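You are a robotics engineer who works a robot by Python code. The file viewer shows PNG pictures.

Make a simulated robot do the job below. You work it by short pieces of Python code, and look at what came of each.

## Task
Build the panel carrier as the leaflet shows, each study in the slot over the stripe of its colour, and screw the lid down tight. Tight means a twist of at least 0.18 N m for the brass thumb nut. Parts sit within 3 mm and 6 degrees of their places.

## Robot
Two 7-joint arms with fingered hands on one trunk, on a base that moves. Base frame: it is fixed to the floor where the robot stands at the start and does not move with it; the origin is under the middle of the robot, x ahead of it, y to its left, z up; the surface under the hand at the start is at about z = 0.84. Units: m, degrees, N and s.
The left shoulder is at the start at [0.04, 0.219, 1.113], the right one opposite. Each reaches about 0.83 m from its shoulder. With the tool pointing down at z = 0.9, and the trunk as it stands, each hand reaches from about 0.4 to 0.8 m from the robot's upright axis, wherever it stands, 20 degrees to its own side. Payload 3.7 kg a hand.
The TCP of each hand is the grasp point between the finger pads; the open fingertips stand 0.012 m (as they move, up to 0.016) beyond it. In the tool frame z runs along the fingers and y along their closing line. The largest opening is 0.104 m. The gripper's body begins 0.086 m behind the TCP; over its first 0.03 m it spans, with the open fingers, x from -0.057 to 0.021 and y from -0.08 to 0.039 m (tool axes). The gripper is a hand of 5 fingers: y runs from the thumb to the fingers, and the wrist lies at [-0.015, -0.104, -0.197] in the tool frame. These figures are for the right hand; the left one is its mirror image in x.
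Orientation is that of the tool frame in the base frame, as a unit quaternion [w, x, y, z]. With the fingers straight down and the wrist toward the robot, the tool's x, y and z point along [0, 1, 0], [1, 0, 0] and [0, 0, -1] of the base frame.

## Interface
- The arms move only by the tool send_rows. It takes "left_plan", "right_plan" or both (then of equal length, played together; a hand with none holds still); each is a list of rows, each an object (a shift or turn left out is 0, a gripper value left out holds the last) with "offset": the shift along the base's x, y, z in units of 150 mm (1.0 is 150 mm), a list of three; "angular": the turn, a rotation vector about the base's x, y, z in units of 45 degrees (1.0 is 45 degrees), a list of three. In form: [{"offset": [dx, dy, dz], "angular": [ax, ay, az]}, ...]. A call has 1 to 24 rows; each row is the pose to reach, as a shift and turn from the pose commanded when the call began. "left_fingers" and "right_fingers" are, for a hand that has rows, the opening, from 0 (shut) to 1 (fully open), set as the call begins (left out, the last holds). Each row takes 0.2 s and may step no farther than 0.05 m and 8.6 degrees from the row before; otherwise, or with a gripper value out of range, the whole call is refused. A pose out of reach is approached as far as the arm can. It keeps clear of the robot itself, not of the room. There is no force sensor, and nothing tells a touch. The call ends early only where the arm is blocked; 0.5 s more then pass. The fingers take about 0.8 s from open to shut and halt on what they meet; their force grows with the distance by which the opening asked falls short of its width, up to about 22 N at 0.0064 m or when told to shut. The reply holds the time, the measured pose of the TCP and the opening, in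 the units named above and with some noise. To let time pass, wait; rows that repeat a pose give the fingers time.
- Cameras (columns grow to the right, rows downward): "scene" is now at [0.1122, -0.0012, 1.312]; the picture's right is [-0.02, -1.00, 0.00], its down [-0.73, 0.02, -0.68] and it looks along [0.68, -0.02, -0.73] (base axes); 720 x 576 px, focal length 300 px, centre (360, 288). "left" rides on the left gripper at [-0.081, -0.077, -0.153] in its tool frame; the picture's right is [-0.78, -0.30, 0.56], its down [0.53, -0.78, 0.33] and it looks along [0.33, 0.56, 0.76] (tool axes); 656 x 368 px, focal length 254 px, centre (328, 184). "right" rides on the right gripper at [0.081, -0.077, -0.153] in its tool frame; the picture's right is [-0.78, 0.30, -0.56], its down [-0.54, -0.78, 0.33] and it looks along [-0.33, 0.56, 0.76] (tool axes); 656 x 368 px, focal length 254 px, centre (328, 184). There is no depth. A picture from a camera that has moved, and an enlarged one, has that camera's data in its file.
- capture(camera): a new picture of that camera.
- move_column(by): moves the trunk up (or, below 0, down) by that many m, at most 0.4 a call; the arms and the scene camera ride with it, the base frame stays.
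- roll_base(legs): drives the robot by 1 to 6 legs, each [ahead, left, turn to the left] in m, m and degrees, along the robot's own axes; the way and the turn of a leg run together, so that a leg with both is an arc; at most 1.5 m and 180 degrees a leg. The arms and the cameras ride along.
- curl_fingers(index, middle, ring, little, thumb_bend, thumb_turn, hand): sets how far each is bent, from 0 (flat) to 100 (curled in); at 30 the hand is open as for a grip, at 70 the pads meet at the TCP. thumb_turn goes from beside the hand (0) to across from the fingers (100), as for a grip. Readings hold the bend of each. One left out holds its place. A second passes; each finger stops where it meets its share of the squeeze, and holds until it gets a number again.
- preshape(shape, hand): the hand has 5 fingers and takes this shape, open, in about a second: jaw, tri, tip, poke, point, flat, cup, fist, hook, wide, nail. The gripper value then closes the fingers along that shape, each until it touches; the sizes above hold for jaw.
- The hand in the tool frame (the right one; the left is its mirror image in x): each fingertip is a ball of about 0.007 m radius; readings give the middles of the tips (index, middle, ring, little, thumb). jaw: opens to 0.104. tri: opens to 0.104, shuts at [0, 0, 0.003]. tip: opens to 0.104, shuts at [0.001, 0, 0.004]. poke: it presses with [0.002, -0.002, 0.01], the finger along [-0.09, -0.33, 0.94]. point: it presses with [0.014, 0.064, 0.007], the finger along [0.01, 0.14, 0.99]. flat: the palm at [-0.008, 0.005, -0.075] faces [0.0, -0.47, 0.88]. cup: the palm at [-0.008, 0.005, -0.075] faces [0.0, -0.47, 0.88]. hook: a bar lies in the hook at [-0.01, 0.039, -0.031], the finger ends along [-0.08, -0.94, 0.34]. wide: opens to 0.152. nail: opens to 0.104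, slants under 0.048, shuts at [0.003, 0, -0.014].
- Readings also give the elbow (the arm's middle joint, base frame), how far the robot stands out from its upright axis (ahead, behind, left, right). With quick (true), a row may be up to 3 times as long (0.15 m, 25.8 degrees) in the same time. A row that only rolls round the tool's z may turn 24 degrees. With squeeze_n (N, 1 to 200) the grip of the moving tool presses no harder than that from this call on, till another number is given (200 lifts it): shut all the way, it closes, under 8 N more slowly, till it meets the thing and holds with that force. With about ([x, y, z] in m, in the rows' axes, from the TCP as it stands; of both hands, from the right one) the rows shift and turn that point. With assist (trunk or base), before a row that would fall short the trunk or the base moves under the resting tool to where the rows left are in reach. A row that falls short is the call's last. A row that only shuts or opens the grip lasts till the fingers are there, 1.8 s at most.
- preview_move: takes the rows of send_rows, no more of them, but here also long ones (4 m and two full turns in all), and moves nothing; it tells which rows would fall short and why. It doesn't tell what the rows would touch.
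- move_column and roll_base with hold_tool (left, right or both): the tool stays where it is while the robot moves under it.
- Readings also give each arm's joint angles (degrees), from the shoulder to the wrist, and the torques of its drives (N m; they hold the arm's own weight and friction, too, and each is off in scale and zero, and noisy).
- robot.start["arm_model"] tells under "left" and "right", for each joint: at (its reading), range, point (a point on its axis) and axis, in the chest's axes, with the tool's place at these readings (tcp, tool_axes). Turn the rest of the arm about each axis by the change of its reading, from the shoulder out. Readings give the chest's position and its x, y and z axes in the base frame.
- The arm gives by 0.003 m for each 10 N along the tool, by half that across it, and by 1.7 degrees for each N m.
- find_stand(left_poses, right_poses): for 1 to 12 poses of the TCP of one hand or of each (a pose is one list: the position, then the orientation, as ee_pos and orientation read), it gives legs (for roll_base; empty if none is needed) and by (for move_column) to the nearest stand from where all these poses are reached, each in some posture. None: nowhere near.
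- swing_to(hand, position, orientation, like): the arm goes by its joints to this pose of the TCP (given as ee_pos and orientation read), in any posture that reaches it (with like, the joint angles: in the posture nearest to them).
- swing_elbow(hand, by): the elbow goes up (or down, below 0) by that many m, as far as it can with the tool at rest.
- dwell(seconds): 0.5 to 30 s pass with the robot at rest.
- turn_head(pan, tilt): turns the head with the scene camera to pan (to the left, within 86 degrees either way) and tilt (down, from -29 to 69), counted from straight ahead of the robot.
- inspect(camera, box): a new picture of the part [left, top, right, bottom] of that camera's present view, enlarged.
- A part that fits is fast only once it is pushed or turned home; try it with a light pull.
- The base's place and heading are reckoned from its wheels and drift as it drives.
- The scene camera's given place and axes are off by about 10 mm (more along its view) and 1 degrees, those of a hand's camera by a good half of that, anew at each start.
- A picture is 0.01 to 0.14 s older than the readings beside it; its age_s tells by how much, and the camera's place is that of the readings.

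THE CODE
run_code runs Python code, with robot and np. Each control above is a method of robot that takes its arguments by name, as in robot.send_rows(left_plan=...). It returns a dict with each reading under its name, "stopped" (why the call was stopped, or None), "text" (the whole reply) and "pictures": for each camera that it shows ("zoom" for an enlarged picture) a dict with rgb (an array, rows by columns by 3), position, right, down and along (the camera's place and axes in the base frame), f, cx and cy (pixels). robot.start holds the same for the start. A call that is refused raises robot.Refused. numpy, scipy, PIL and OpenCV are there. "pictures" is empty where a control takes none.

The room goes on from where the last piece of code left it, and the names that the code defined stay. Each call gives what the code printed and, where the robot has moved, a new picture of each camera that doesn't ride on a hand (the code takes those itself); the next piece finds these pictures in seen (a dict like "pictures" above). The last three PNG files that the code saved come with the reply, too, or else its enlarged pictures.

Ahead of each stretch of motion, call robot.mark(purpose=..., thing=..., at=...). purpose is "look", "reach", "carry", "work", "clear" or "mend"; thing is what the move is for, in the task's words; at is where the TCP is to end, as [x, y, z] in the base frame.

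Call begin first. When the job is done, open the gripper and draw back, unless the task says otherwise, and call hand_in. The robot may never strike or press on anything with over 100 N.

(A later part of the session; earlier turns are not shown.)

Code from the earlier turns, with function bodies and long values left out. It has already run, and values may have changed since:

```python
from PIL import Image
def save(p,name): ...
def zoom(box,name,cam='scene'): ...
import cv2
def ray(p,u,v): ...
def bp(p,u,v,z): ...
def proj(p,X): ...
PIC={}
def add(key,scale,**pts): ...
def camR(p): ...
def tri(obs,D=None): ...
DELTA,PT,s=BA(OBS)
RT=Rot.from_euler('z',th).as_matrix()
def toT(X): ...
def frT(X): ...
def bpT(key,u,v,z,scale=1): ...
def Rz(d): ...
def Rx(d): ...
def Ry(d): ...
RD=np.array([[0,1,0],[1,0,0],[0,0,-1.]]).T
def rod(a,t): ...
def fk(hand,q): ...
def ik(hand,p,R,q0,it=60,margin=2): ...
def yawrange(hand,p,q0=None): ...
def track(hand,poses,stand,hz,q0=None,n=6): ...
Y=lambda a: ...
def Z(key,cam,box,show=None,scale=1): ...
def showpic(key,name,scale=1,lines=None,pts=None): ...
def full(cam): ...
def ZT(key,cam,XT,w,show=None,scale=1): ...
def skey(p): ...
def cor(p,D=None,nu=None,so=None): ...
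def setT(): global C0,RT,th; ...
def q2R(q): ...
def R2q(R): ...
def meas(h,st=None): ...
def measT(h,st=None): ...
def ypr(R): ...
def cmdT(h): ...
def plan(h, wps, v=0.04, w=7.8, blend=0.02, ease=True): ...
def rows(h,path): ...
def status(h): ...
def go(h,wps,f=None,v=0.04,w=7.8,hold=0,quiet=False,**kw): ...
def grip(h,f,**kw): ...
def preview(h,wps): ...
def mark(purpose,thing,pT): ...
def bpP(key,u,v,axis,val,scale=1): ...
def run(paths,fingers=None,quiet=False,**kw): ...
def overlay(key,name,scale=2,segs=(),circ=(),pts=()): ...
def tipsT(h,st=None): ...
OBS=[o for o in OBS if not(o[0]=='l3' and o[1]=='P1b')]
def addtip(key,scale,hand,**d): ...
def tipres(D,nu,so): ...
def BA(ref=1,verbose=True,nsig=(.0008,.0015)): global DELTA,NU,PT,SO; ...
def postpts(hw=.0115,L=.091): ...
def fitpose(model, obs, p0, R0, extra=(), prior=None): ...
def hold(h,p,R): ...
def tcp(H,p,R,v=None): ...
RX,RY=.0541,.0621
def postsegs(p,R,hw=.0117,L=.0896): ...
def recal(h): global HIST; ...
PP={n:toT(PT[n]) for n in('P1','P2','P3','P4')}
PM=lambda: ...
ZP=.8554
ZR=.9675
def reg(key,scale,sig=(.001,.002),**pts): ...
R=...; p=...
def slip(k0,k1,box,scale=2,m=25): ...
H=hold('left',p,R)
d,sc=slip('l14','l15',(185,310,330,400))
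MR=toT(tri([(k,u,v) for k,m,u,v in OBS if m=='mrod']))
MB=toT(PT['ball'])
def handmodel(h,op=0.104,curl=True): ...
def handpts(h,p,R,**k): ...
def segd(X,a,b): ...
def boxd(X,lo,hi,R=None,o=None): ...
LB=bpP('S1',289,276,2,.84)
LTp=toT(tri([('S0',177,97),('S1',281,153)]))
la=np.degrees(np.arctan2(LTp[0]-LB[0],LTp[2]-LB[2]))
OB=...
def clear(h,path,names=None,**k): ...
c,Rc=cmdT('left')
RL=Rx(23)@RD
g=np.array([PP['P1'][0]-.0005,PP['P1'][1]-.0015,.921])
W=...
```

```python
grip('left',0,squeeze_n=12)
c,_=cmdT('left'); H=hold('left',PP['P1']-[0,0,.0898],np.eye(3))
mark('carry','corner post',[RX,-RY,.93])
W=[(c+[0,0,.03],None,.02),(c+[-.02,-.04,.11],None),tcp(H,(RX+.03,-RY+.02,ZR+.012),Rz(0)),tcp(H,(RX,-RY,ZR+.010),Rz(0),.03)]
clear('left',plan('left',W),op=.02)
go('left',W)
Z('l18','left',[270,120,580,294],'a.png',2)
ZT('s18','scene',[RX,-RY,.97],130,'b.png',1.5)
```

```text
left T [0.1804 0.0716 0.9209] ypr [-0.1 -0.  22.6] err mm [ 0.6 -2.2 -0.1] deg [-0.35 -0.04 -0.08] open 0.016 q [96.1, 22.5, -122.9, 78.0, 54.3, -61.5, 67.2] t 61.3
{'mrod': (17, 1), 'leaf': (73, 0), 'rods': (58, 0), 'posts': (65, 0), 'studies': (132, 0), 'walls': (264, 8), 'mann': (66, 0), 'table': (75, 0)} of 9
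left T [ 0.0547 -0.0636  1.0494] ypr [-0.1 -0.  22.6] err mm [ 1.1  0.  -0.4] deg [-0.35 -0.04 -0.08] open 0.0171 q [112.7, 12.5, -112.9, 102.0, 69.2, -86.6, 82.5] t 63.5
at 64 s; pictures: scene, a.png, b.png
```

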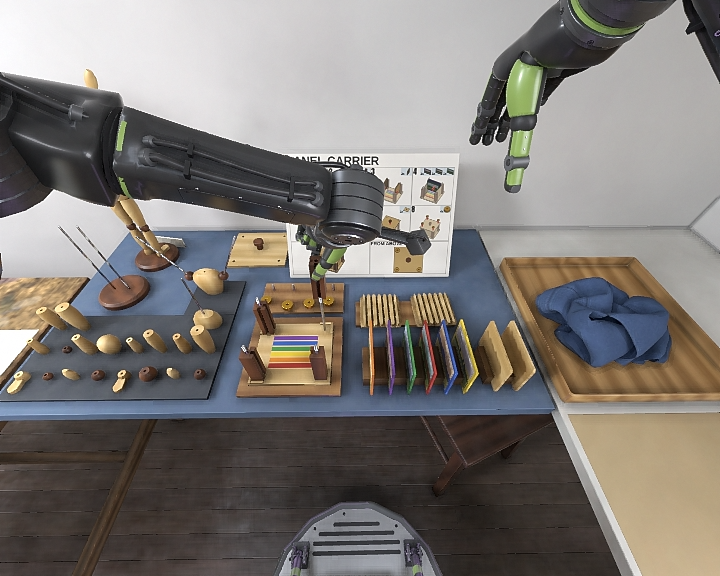

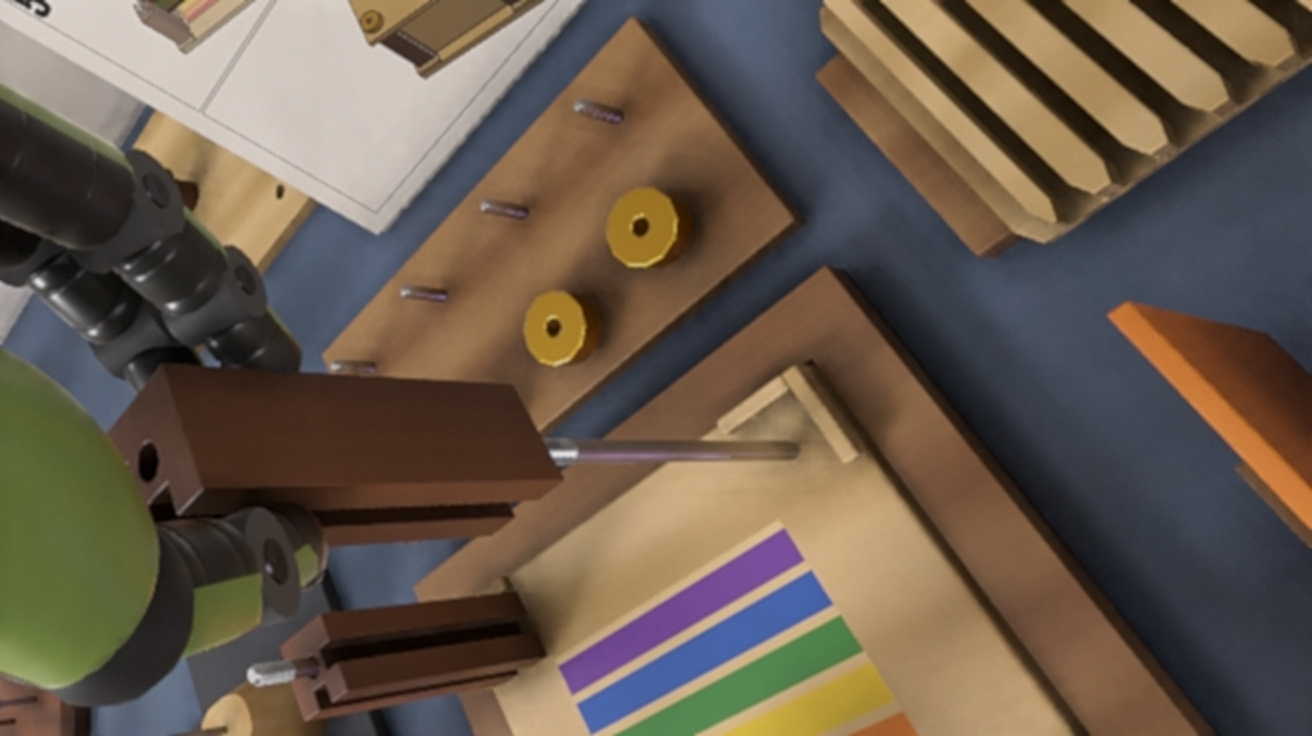

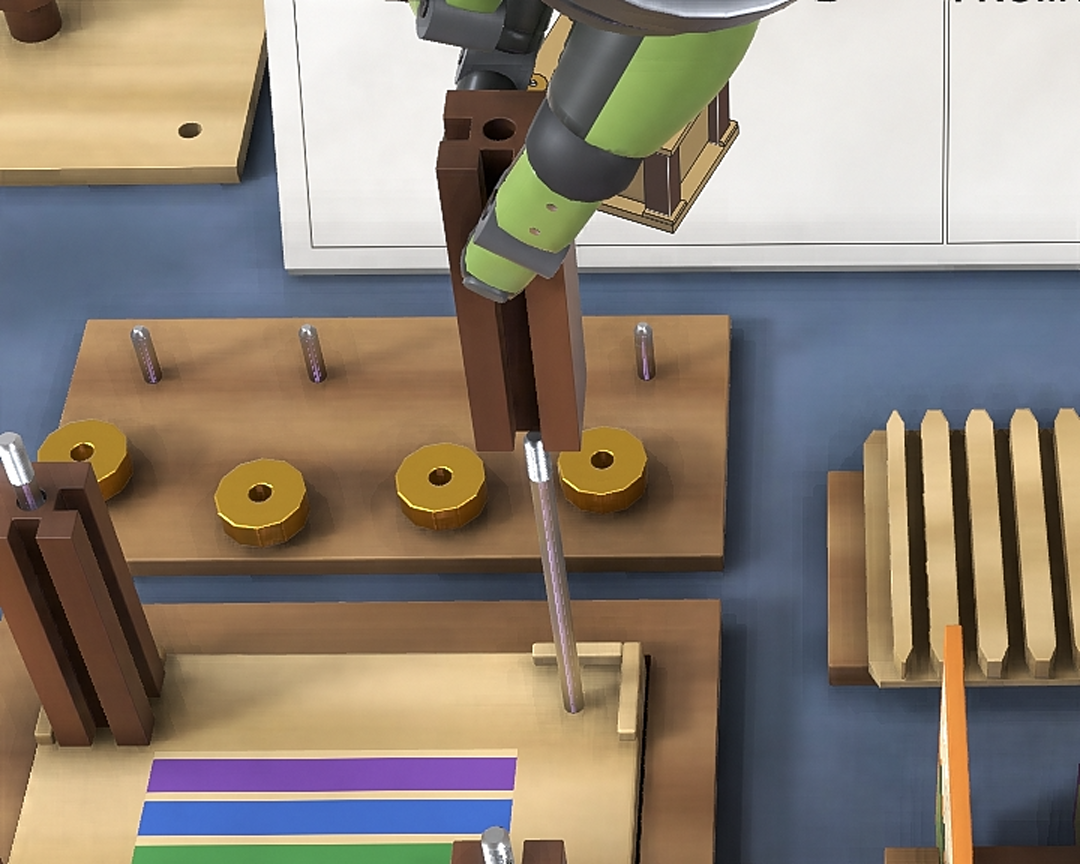

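```python
reg('l18',2,pFR=(784,528),pFL=(559,666),bBR=(793,450),tBL=(254,675))
reg('s18',1.5,pFL=(154,759),pFR=(517,757),bBR=(573,706),tBL=(9,439),tBR=(534,438),tFR=(495,836))
p,R=fitpose(PM,{'l18':(2,dict(c=(163,364),b=(205,488),h=(149,462),cb=(512,385),bb=(563,478),ab=(492,535))),'s18':(1.5,dict(d=(447,90),a=(436,168),h=(499,129),ab=(476,451),bb=(580,451)))},np.array([RX,-RY,.975]),Rz(0))
print(hold('left',p,R))
```

```text
reg l18 [ 0.4 -0.5  0.   0.1  0.7 -0.9] res [ 0.5 -0.6  0.4  0.2 -1.1  0.2 -0.1 -0.1]
reg s18 [ 0.9 -0.1 -0.9 -1.1 -0.3 -2.2] res [-0.   0.5 -0.7  0.2  0.2 -0.2 -0.4  0.1  0.8 -0.4  0.2 -0.1]
fit p [ 0.0518 -0.0626  0.9788] rot xyz deg vs nominal [ 1.12 -0.71 -0.44] extra [] sd mm [0.25 0.2  0.29] deg [0.14 0.18 0.48]
 res [-1.7 -0.5 -2.7 -0.3 -1.7 -0.6 -0.2 -1.  -0.1  0.3 -1.6 -0.6  0.8  1.2 -0.1  1.8  0.3  1.7  0.3  0.6 -0.5  1.5]
('left', array([-0.0268, -0.0018,  0.0658]), array([[-0.0024,  0.9279,  0.3727],
       [ 0.9999,  0.0076, -0.0125],
       [-0.0144,  0.3727, -0.9279]]))
at 64 s; pictures: none, as the robot has not moved
```

```python
H=hold('left',p,R)
go('left',[tcp(H,(RX,-RY,ZR+.004),Rz(0),.003),tcp(H,(RX,-RY,ZR-.012),Rz(0),.005)],w=1.5)
Z('l19','left',[270,120,580,294],'a.png',2)
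d,sc=slip('l18','l19',(125,345,260,510))
if d<4 and sc>.5:
    go('left',[tcp(H,(RX,-RY,ZP+.012),Rz(0),.02),tcp(H,(RX,-RY,ZP-.0005),Rz(0),.006)])
    Z('l20','left',[270,120,580,294],'a.png',2)
ZT('s20','scene',[0,-.02,.9],140,'b.png',1.5)
Z('l20c','left',[490,60,656,200],'c.png',2)
```

```text
left T [ 0.0577 -0.0633  1.0254] ypr [ 0.4  0.8 21.9] err mm [ 0.8 -1.6 -1.1] deg [ 0.04  0.09 -0.05] open 0.0169 q [109.9, 12.9, -114.0, 101.0, 67.2, -85.0, 83.3] t 65.2
slip px [0 0] score 0.98
left T [ 0.0577 -0.0637  0.93  ] ypr [ 0.6  0.4 22.1] err mm [ 0.9 -2.   4.1] deg [ 0.17 -0.3   0.14] open 0.0173 q [97.6, 10.8, -118.0, 97.7, 55.6, -82.8, 89.2] t 67.3
at 67 s; pictures: scene, a.png, b.png, c.png
```

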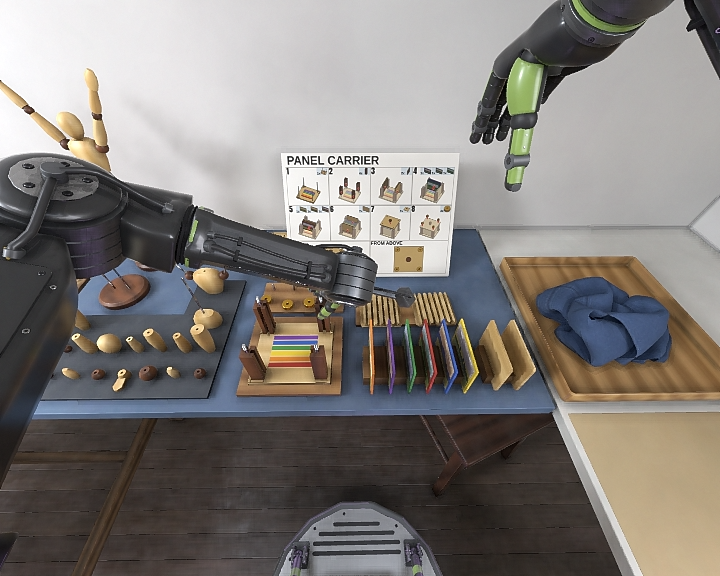

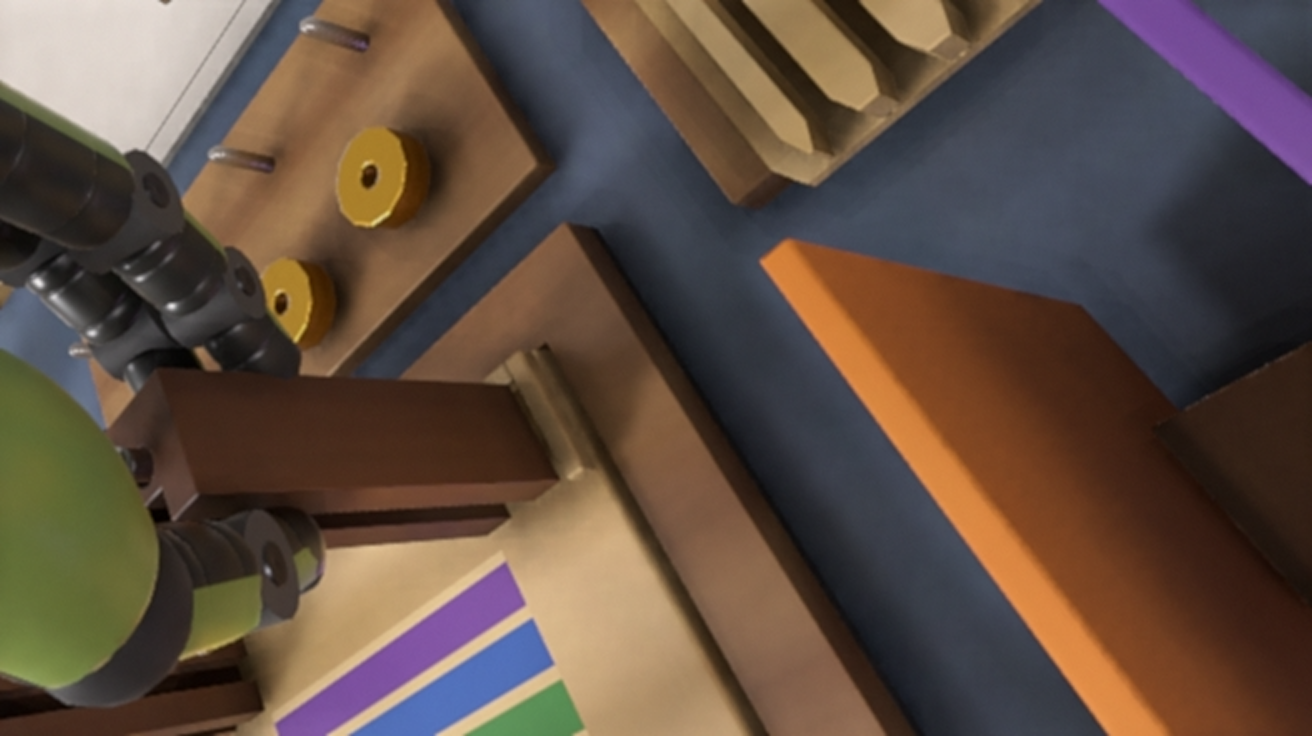

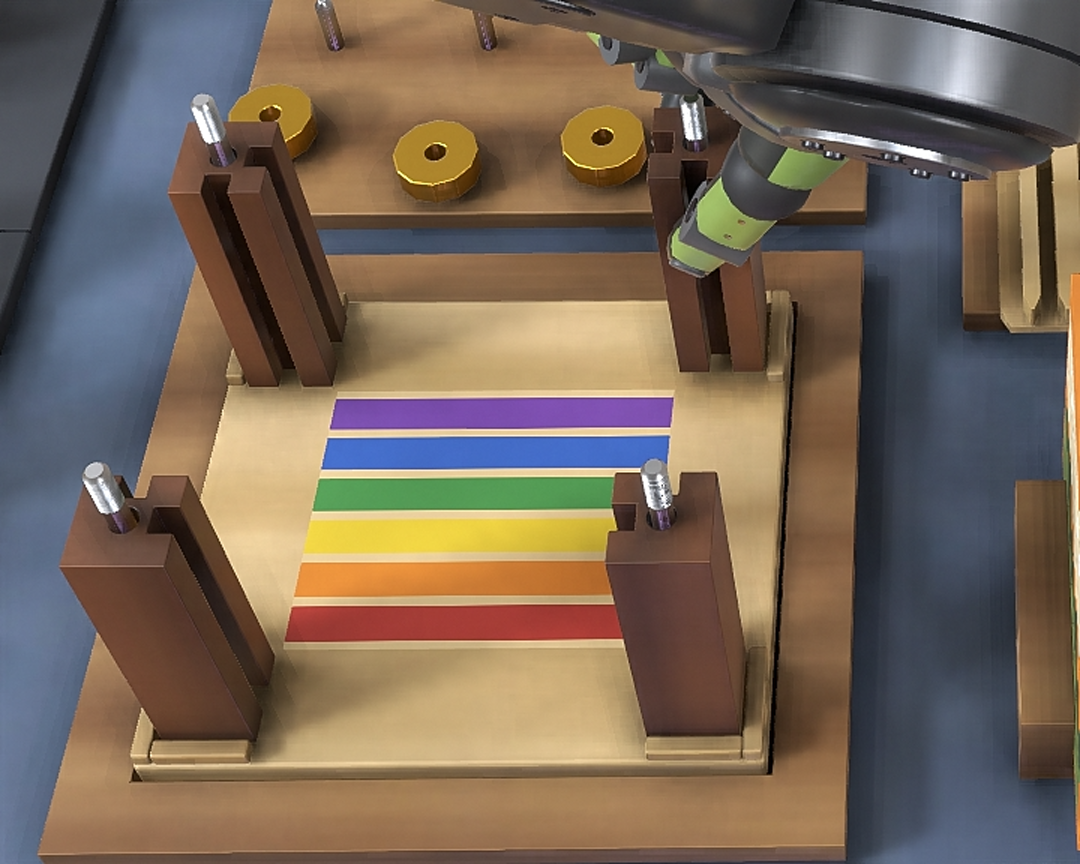

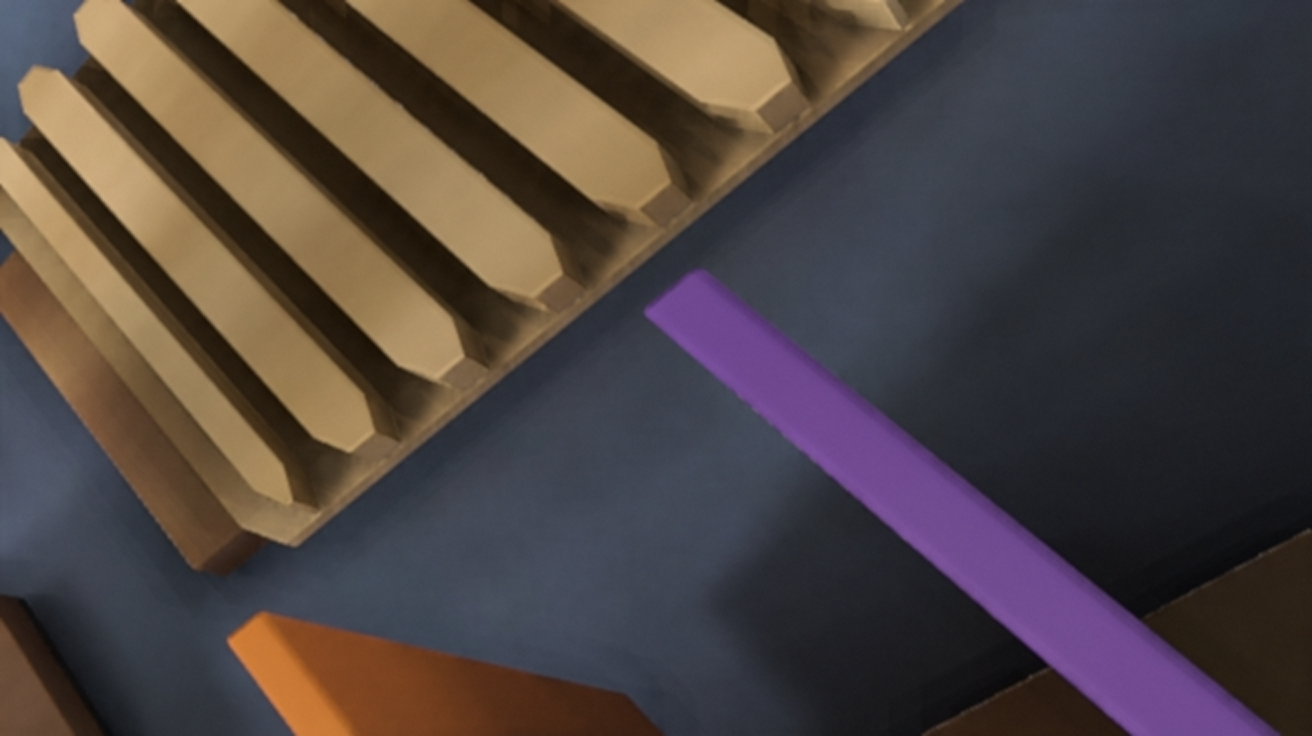

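```python
go('left',[tcp(H,(RX-.001,-RY,ZP+.004),Rz(0),.005),tcp(H,(RX-.0022,-RY,ZP+.0035),Rz(0),.003),tcp(H,(RX-.0022,-RY,ZP-.0005),Rz(0),.003)])
Z('l21','left',[270,120,580,294],'a.png',2)
ZT('s21','scene',[0,-.02,.9],140,'b.png',1.5)
```

```text
left T [ 0.0562 -0.0621  0.9298] ypr [ 0.4  0.2 21.8] err mm [ 1.6 -0.4  3.9] deg [-0.11 -0.48  0.01] open 0.0182 q [97.1, 11.5, -116.8, 98.6, 54.8, -83.8, 89.0] t 68.4
at 68 s; pictures: scene, a.png, b.png
```

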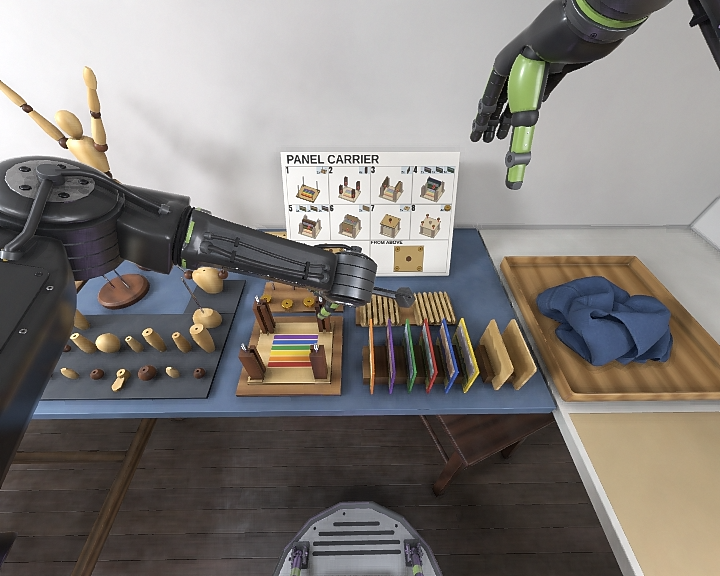

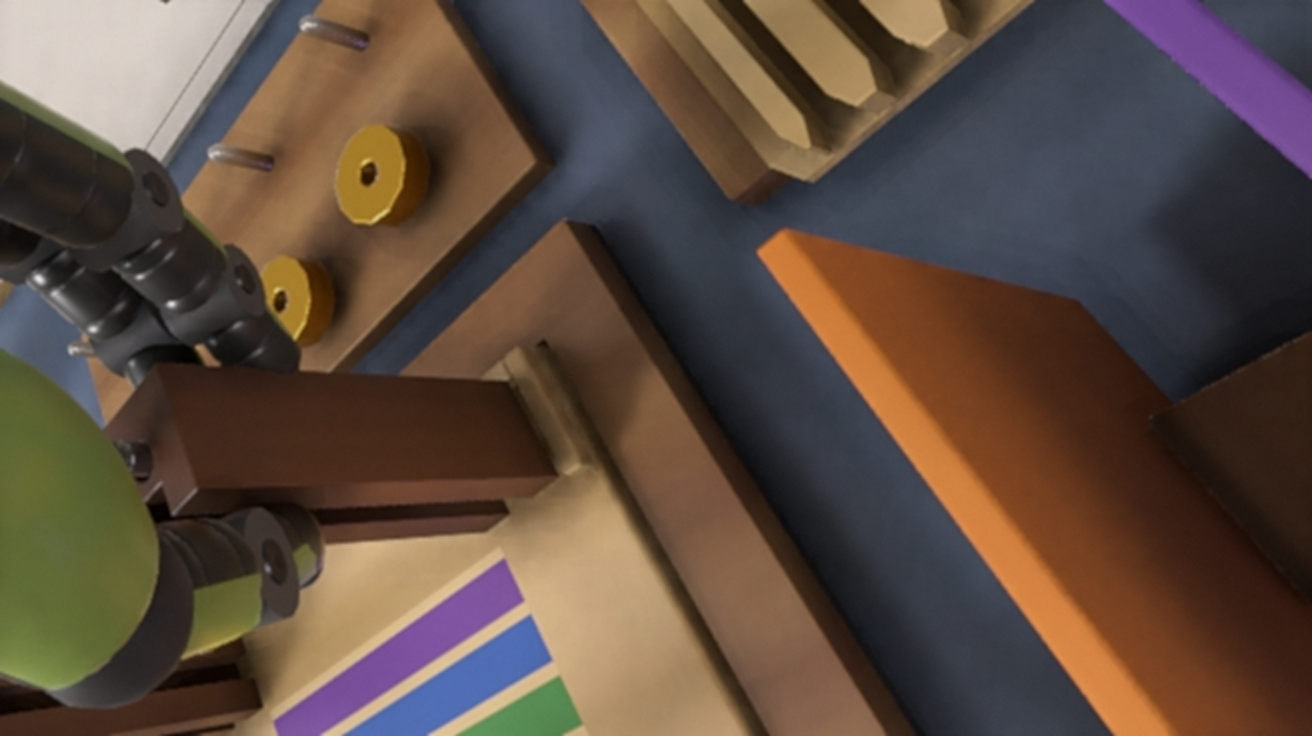

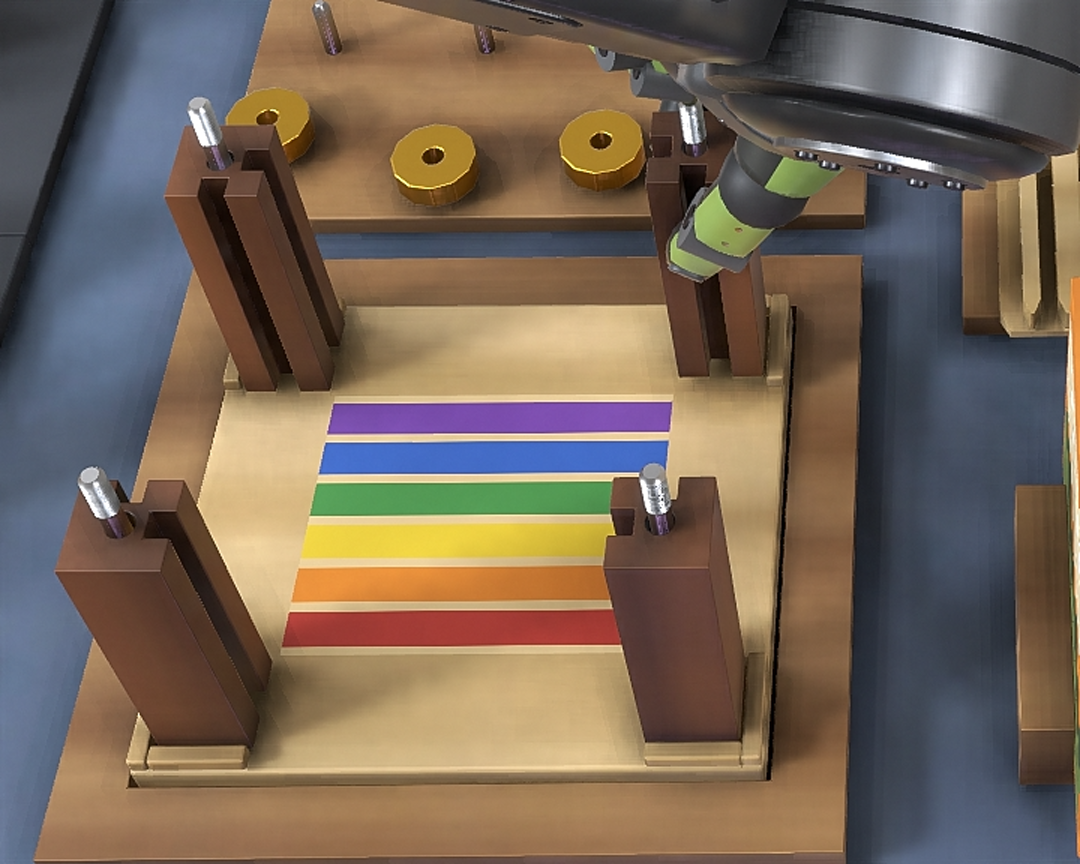

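```python
reg('l21',2,pFR=(504,559),pFL=(273,719))
reg('s21',1.5,pFL=(332,404),pFR=(673,402),rNL=(282,647),tBL=(198,103),tFL=(92,474),tFR=(652,471))
p,R=fitpose(PM,{'l21':(2,dict(c=(157,363),b=(199,489),cb=(506,381),bb=(557,476),ab=(490,533))),'s21':(1.5,dict(d=(652,112),a=(646,181),ab=(679,376),bb=(766,376)))},np.array([RX,-RY,ZP]),Rz(0))
ZT('l22','left',[RX,-RY-.005,.86],110,'a.png',2)
z=ZT('s22','scene',[RX,-RY,.9],120); u,v=proj(cor(z),frT([RX,-RY,.87])).astype(int)
Image.fromarray(cv2.resize(z['rgb'][v-90:v+70,u-100:u+100].astype('uint8'),None,fx=5,fy=5,interpolation=cv2.INTER_CUBIC)).save('b.png')
```

```text
reg l21 [ 1.4  0.1 -0.3 -1.3  1.1 -1.4] res [-0.2 -0.6  0.4  1.4]
reg s21 [ 0.3  1.1 -0.4  0.3  0.1 -1.7] res [ 1.3 -0.2 -0.9 -0.5 -0.1 -0.   0.   0.  -0.4  0.6  0.5  0.1]
fit p [ 0.055  -0.0617  0.86  ] rot xyz deg vs nominal [ 0.03 -0.7   0.82] extra [] sd mm [0.22 0.26 0.28] deg [0.18 0.18 0.49]
 res [-0.3  0.7 -0.5 -0.8  0.5  0.2  1.1 -0.1 -1.8 -0.5  0.4 -0.2  0.   0.9  0.5  0.7 -2.4 -0.4]
at 68 s; pictures: a.png, b.png
```

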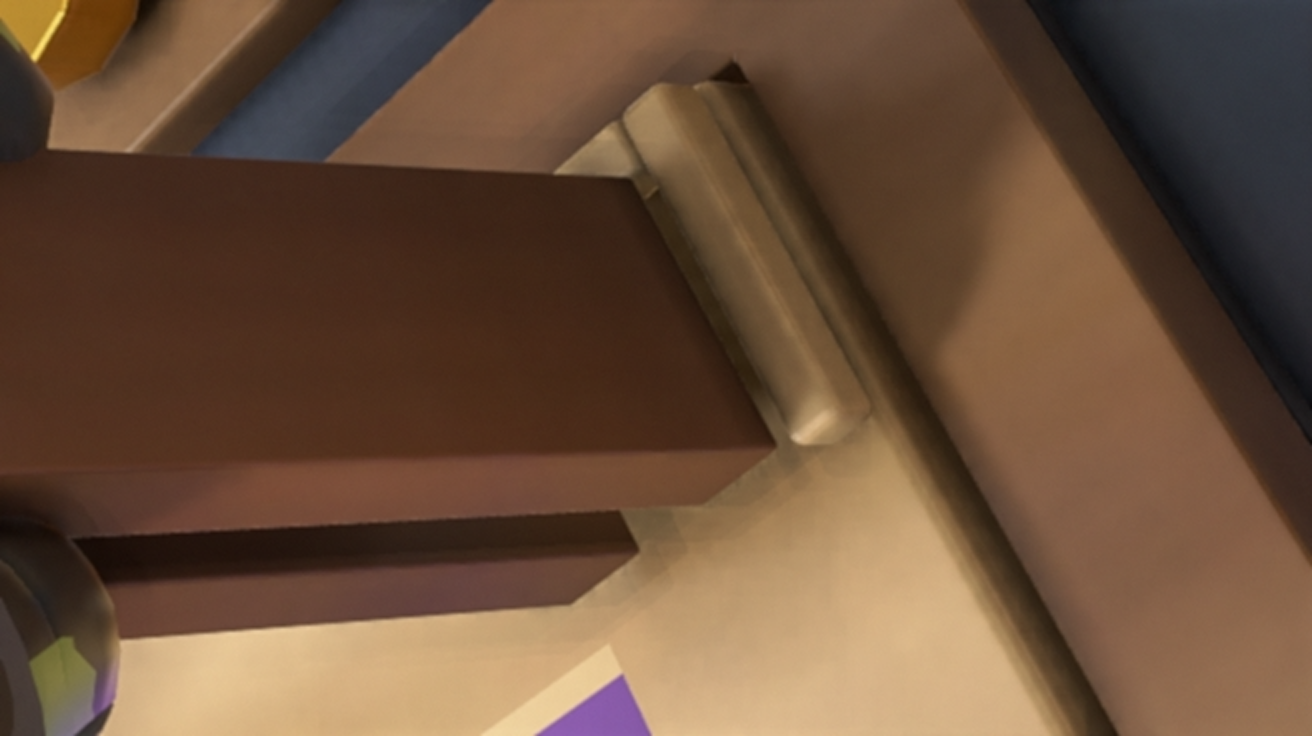

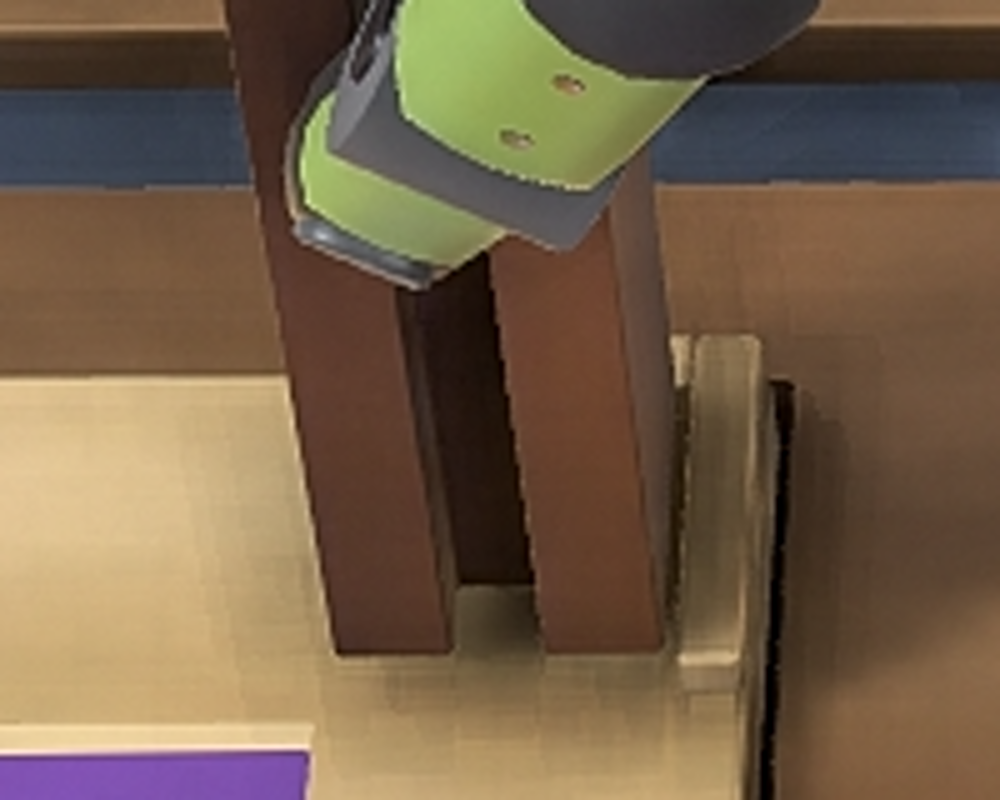

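```python
Rf=Ry(2.0)
go('left',[tcp(H,(RX-.0022,-RY,ZP+.0065),Rz(0),.007),tcp(H,(RX-.0035,-RY-.0005,ZP+.0065),Rf,.003),tcp(H,(RX-.0035,-RY-.0005,ZP-.0005),Rf,.003)],w=1.2)
ZT('l23','left',[RX,-RY-.005,.88],200,'a.png',2)
ZT('s23','scene',[0,-.02,.9],140,'b.png',1.5)
```

```text
left T [ 0.0561 -0.0638  0.9311] ypr [ 0.5  2.3 21.7] err mm [ 0.3 -1.6  5.3] deg [-0.23 -0.4   0.09] open 0.0176 q [96.7, 11.7, -115.8, 97.0, 56.8, -83.1, 86.5] t 69.9
at 70 s; pictures: scene, a.png, b.png
```

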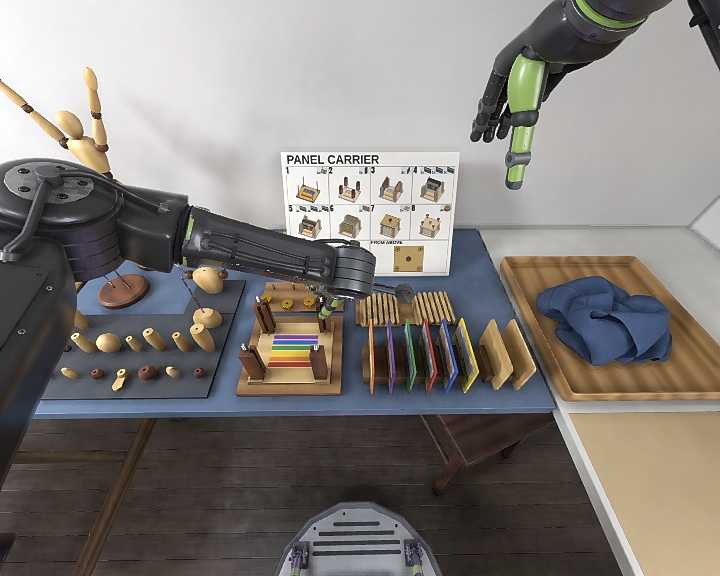

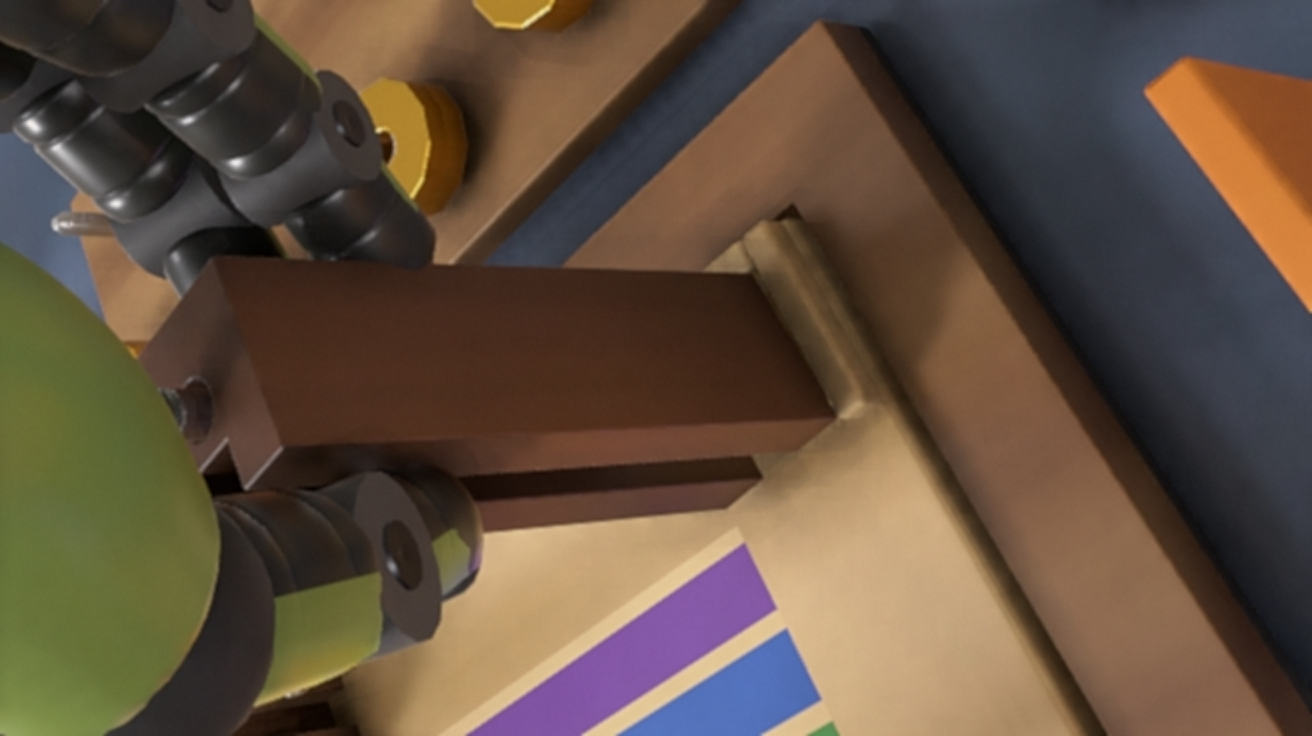

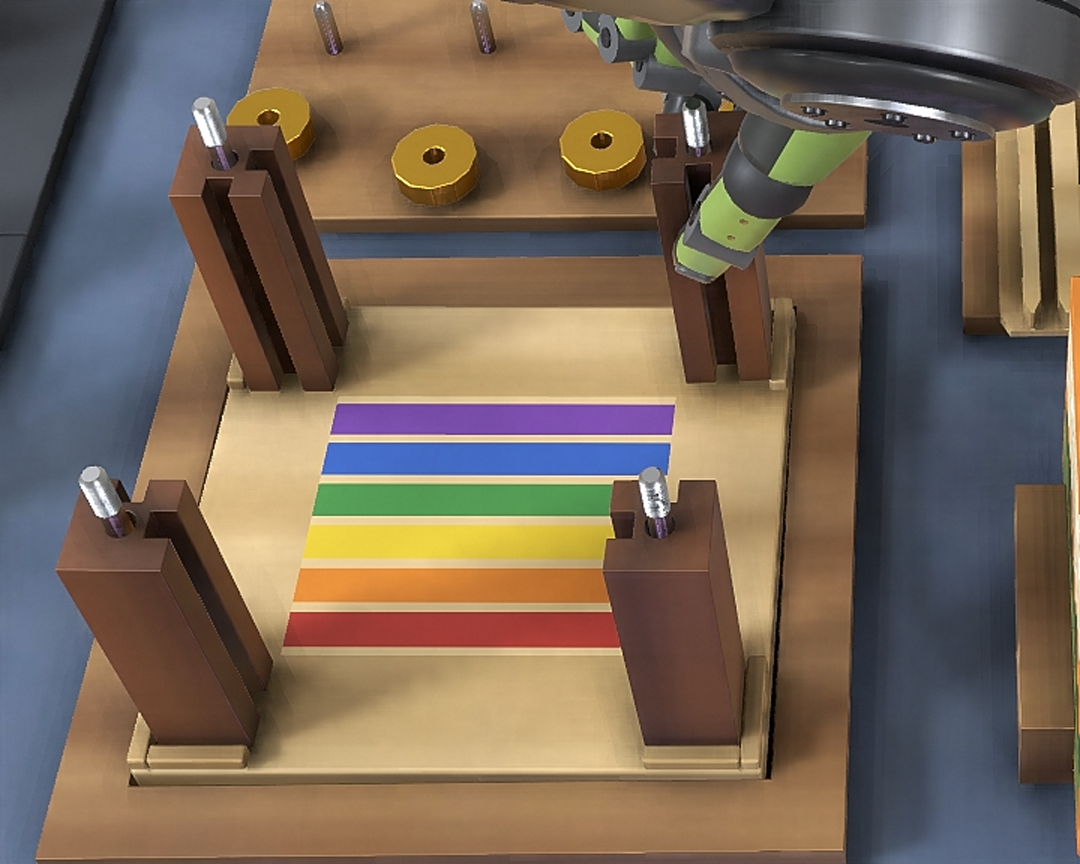

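```python
reg('s23',1.5,pFL=(337,404),pFR=(676,405),rNL=(283,647),tBL=(203,103),tFL=(93,473),tFR=(652,474))
reg('l23',2,pFR=(744,543))
p,R=fitpose(PM,{'l23':(2,dict(c=(213,256),b=(283,446),cb=(752,274),bb=(838,417),ab=(727,508))),'s23':(1.5,dict(d=(656,113),a=(651,184),ab=(686,382),bb=(771,380)))},np.array([RX,-RY,ZP]),Rz(0))
Rf2=Rz(-1.8)@Rx(1.3)@Ry(2.0)
go('left',[tcp(H,(RX-.0035,-RY-.0005,ZP+.007),Rf,.008),tcp(H,(RX-.003,-RY+.002,ZP+.007),Rf2,.003),tcp(H,(RX-.003,-RY+.002,ZP-.0005),Rf2,.003)],w=1.2)
ZT('l24','left',[RX,-RY-.005,.88],200,'a.png',2)
ZT('s24','scene',[0,-.02,.9],140,'b.png',1.5)
```

```text
reg s23 [ 1.2  0.1  0.4  1.2 -3.1 -8. ] res [-0.2  0.1 -1.4 -0.6 -0.1 -0.1 -0.1  0.   0.3  0.5  1.1 -0.1]
reg l23 [-0.8 -1.1  0.4  0.9 -0.7 -0. ] res [-0.1 -0.1]
fit p [ 0.0541 -0.0628  0.8598] rot xyz deg vs nominal [-0.52  0.56  2.08] extra [] sd mm [0.15 0.18 0.23] deg [0.12 0.12 0.34]
 res [ 0.1  1.2 -0.3 -0.4  0.2 -0.  -0.5 -0.2  0.1 -0.4  0.6  0.4  0.4 -0.7  0.3  0.9 -1.1  0.3]
left T [ 0.0582 -0.0626  0.9258] ypr [-1.5  2.6 23.2] err mm [ 1.9 -1.1  0. ] deg [-0.02 -0.1  -0.22] open 0.0168 q [96.5, 11.3, -116.4, 96.9, 56.0, -83.0, 84.8] t 71.6
at 72 s; pictures: scene, a.png, b.png
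```

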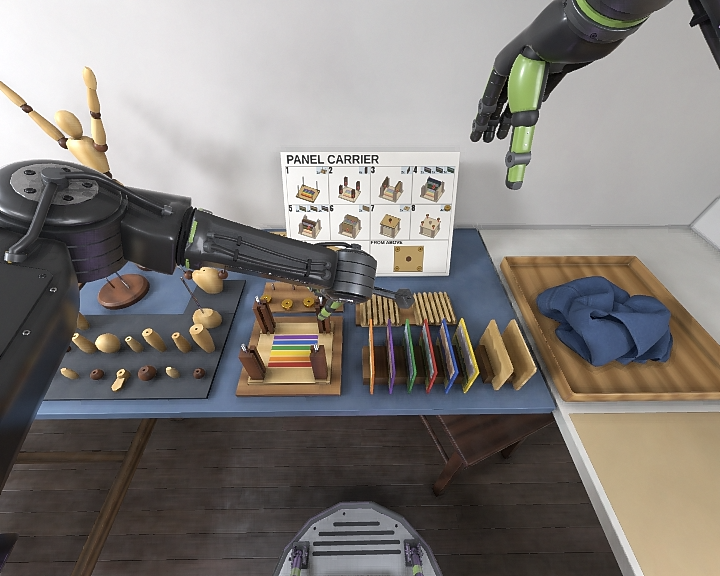

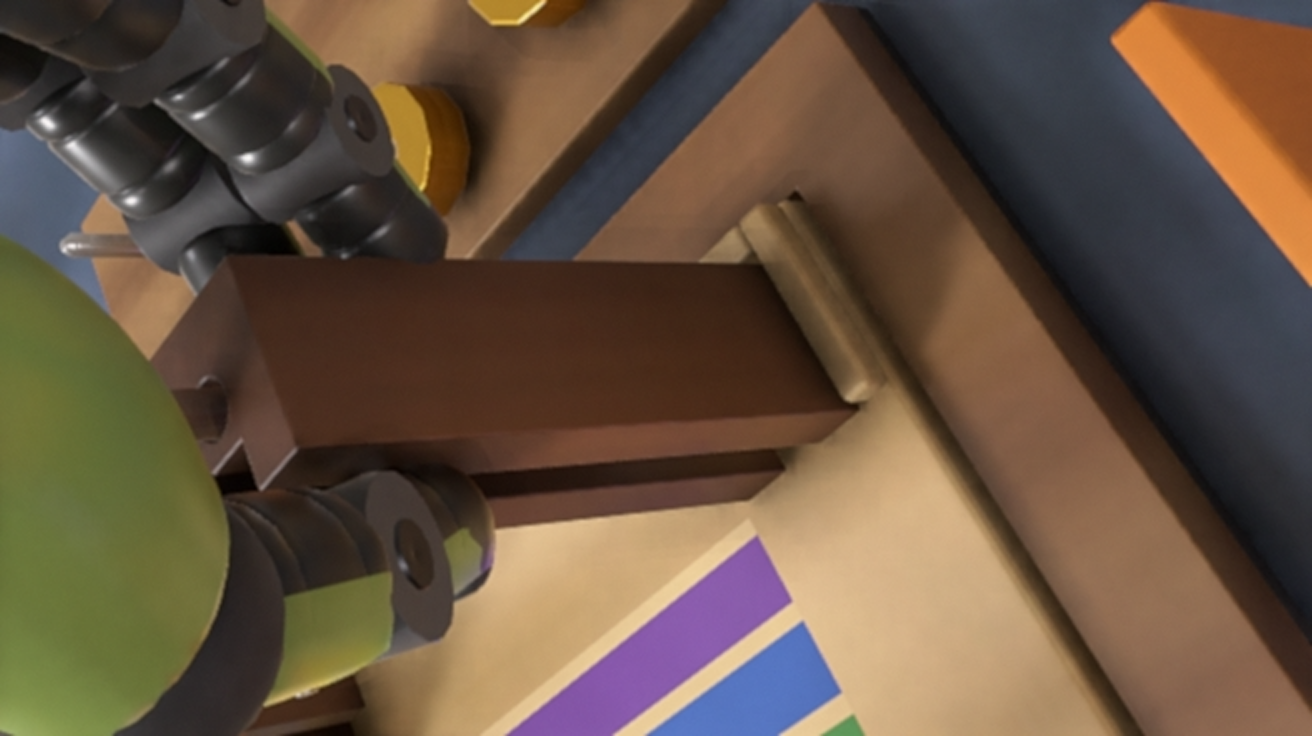

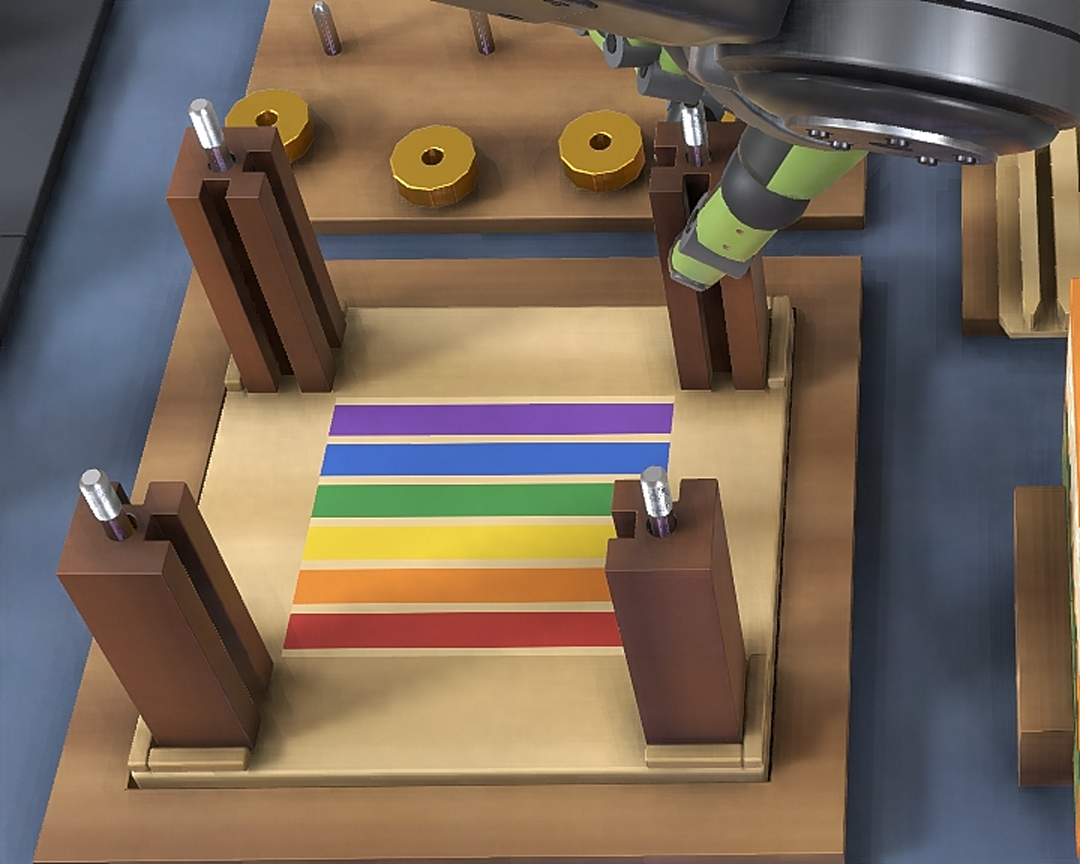

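```python
ZT('l25','left',[.10,-.17,.855],250,'a.png',2)
ZT('r25','right',[.11,-.19,.855],115,'b.png',2)
ZT('r25b','right',[.11,-.315,.855],110,'c.png',2)
```

```text
at 72 s; pictures: a.png, b.png, c.png
```

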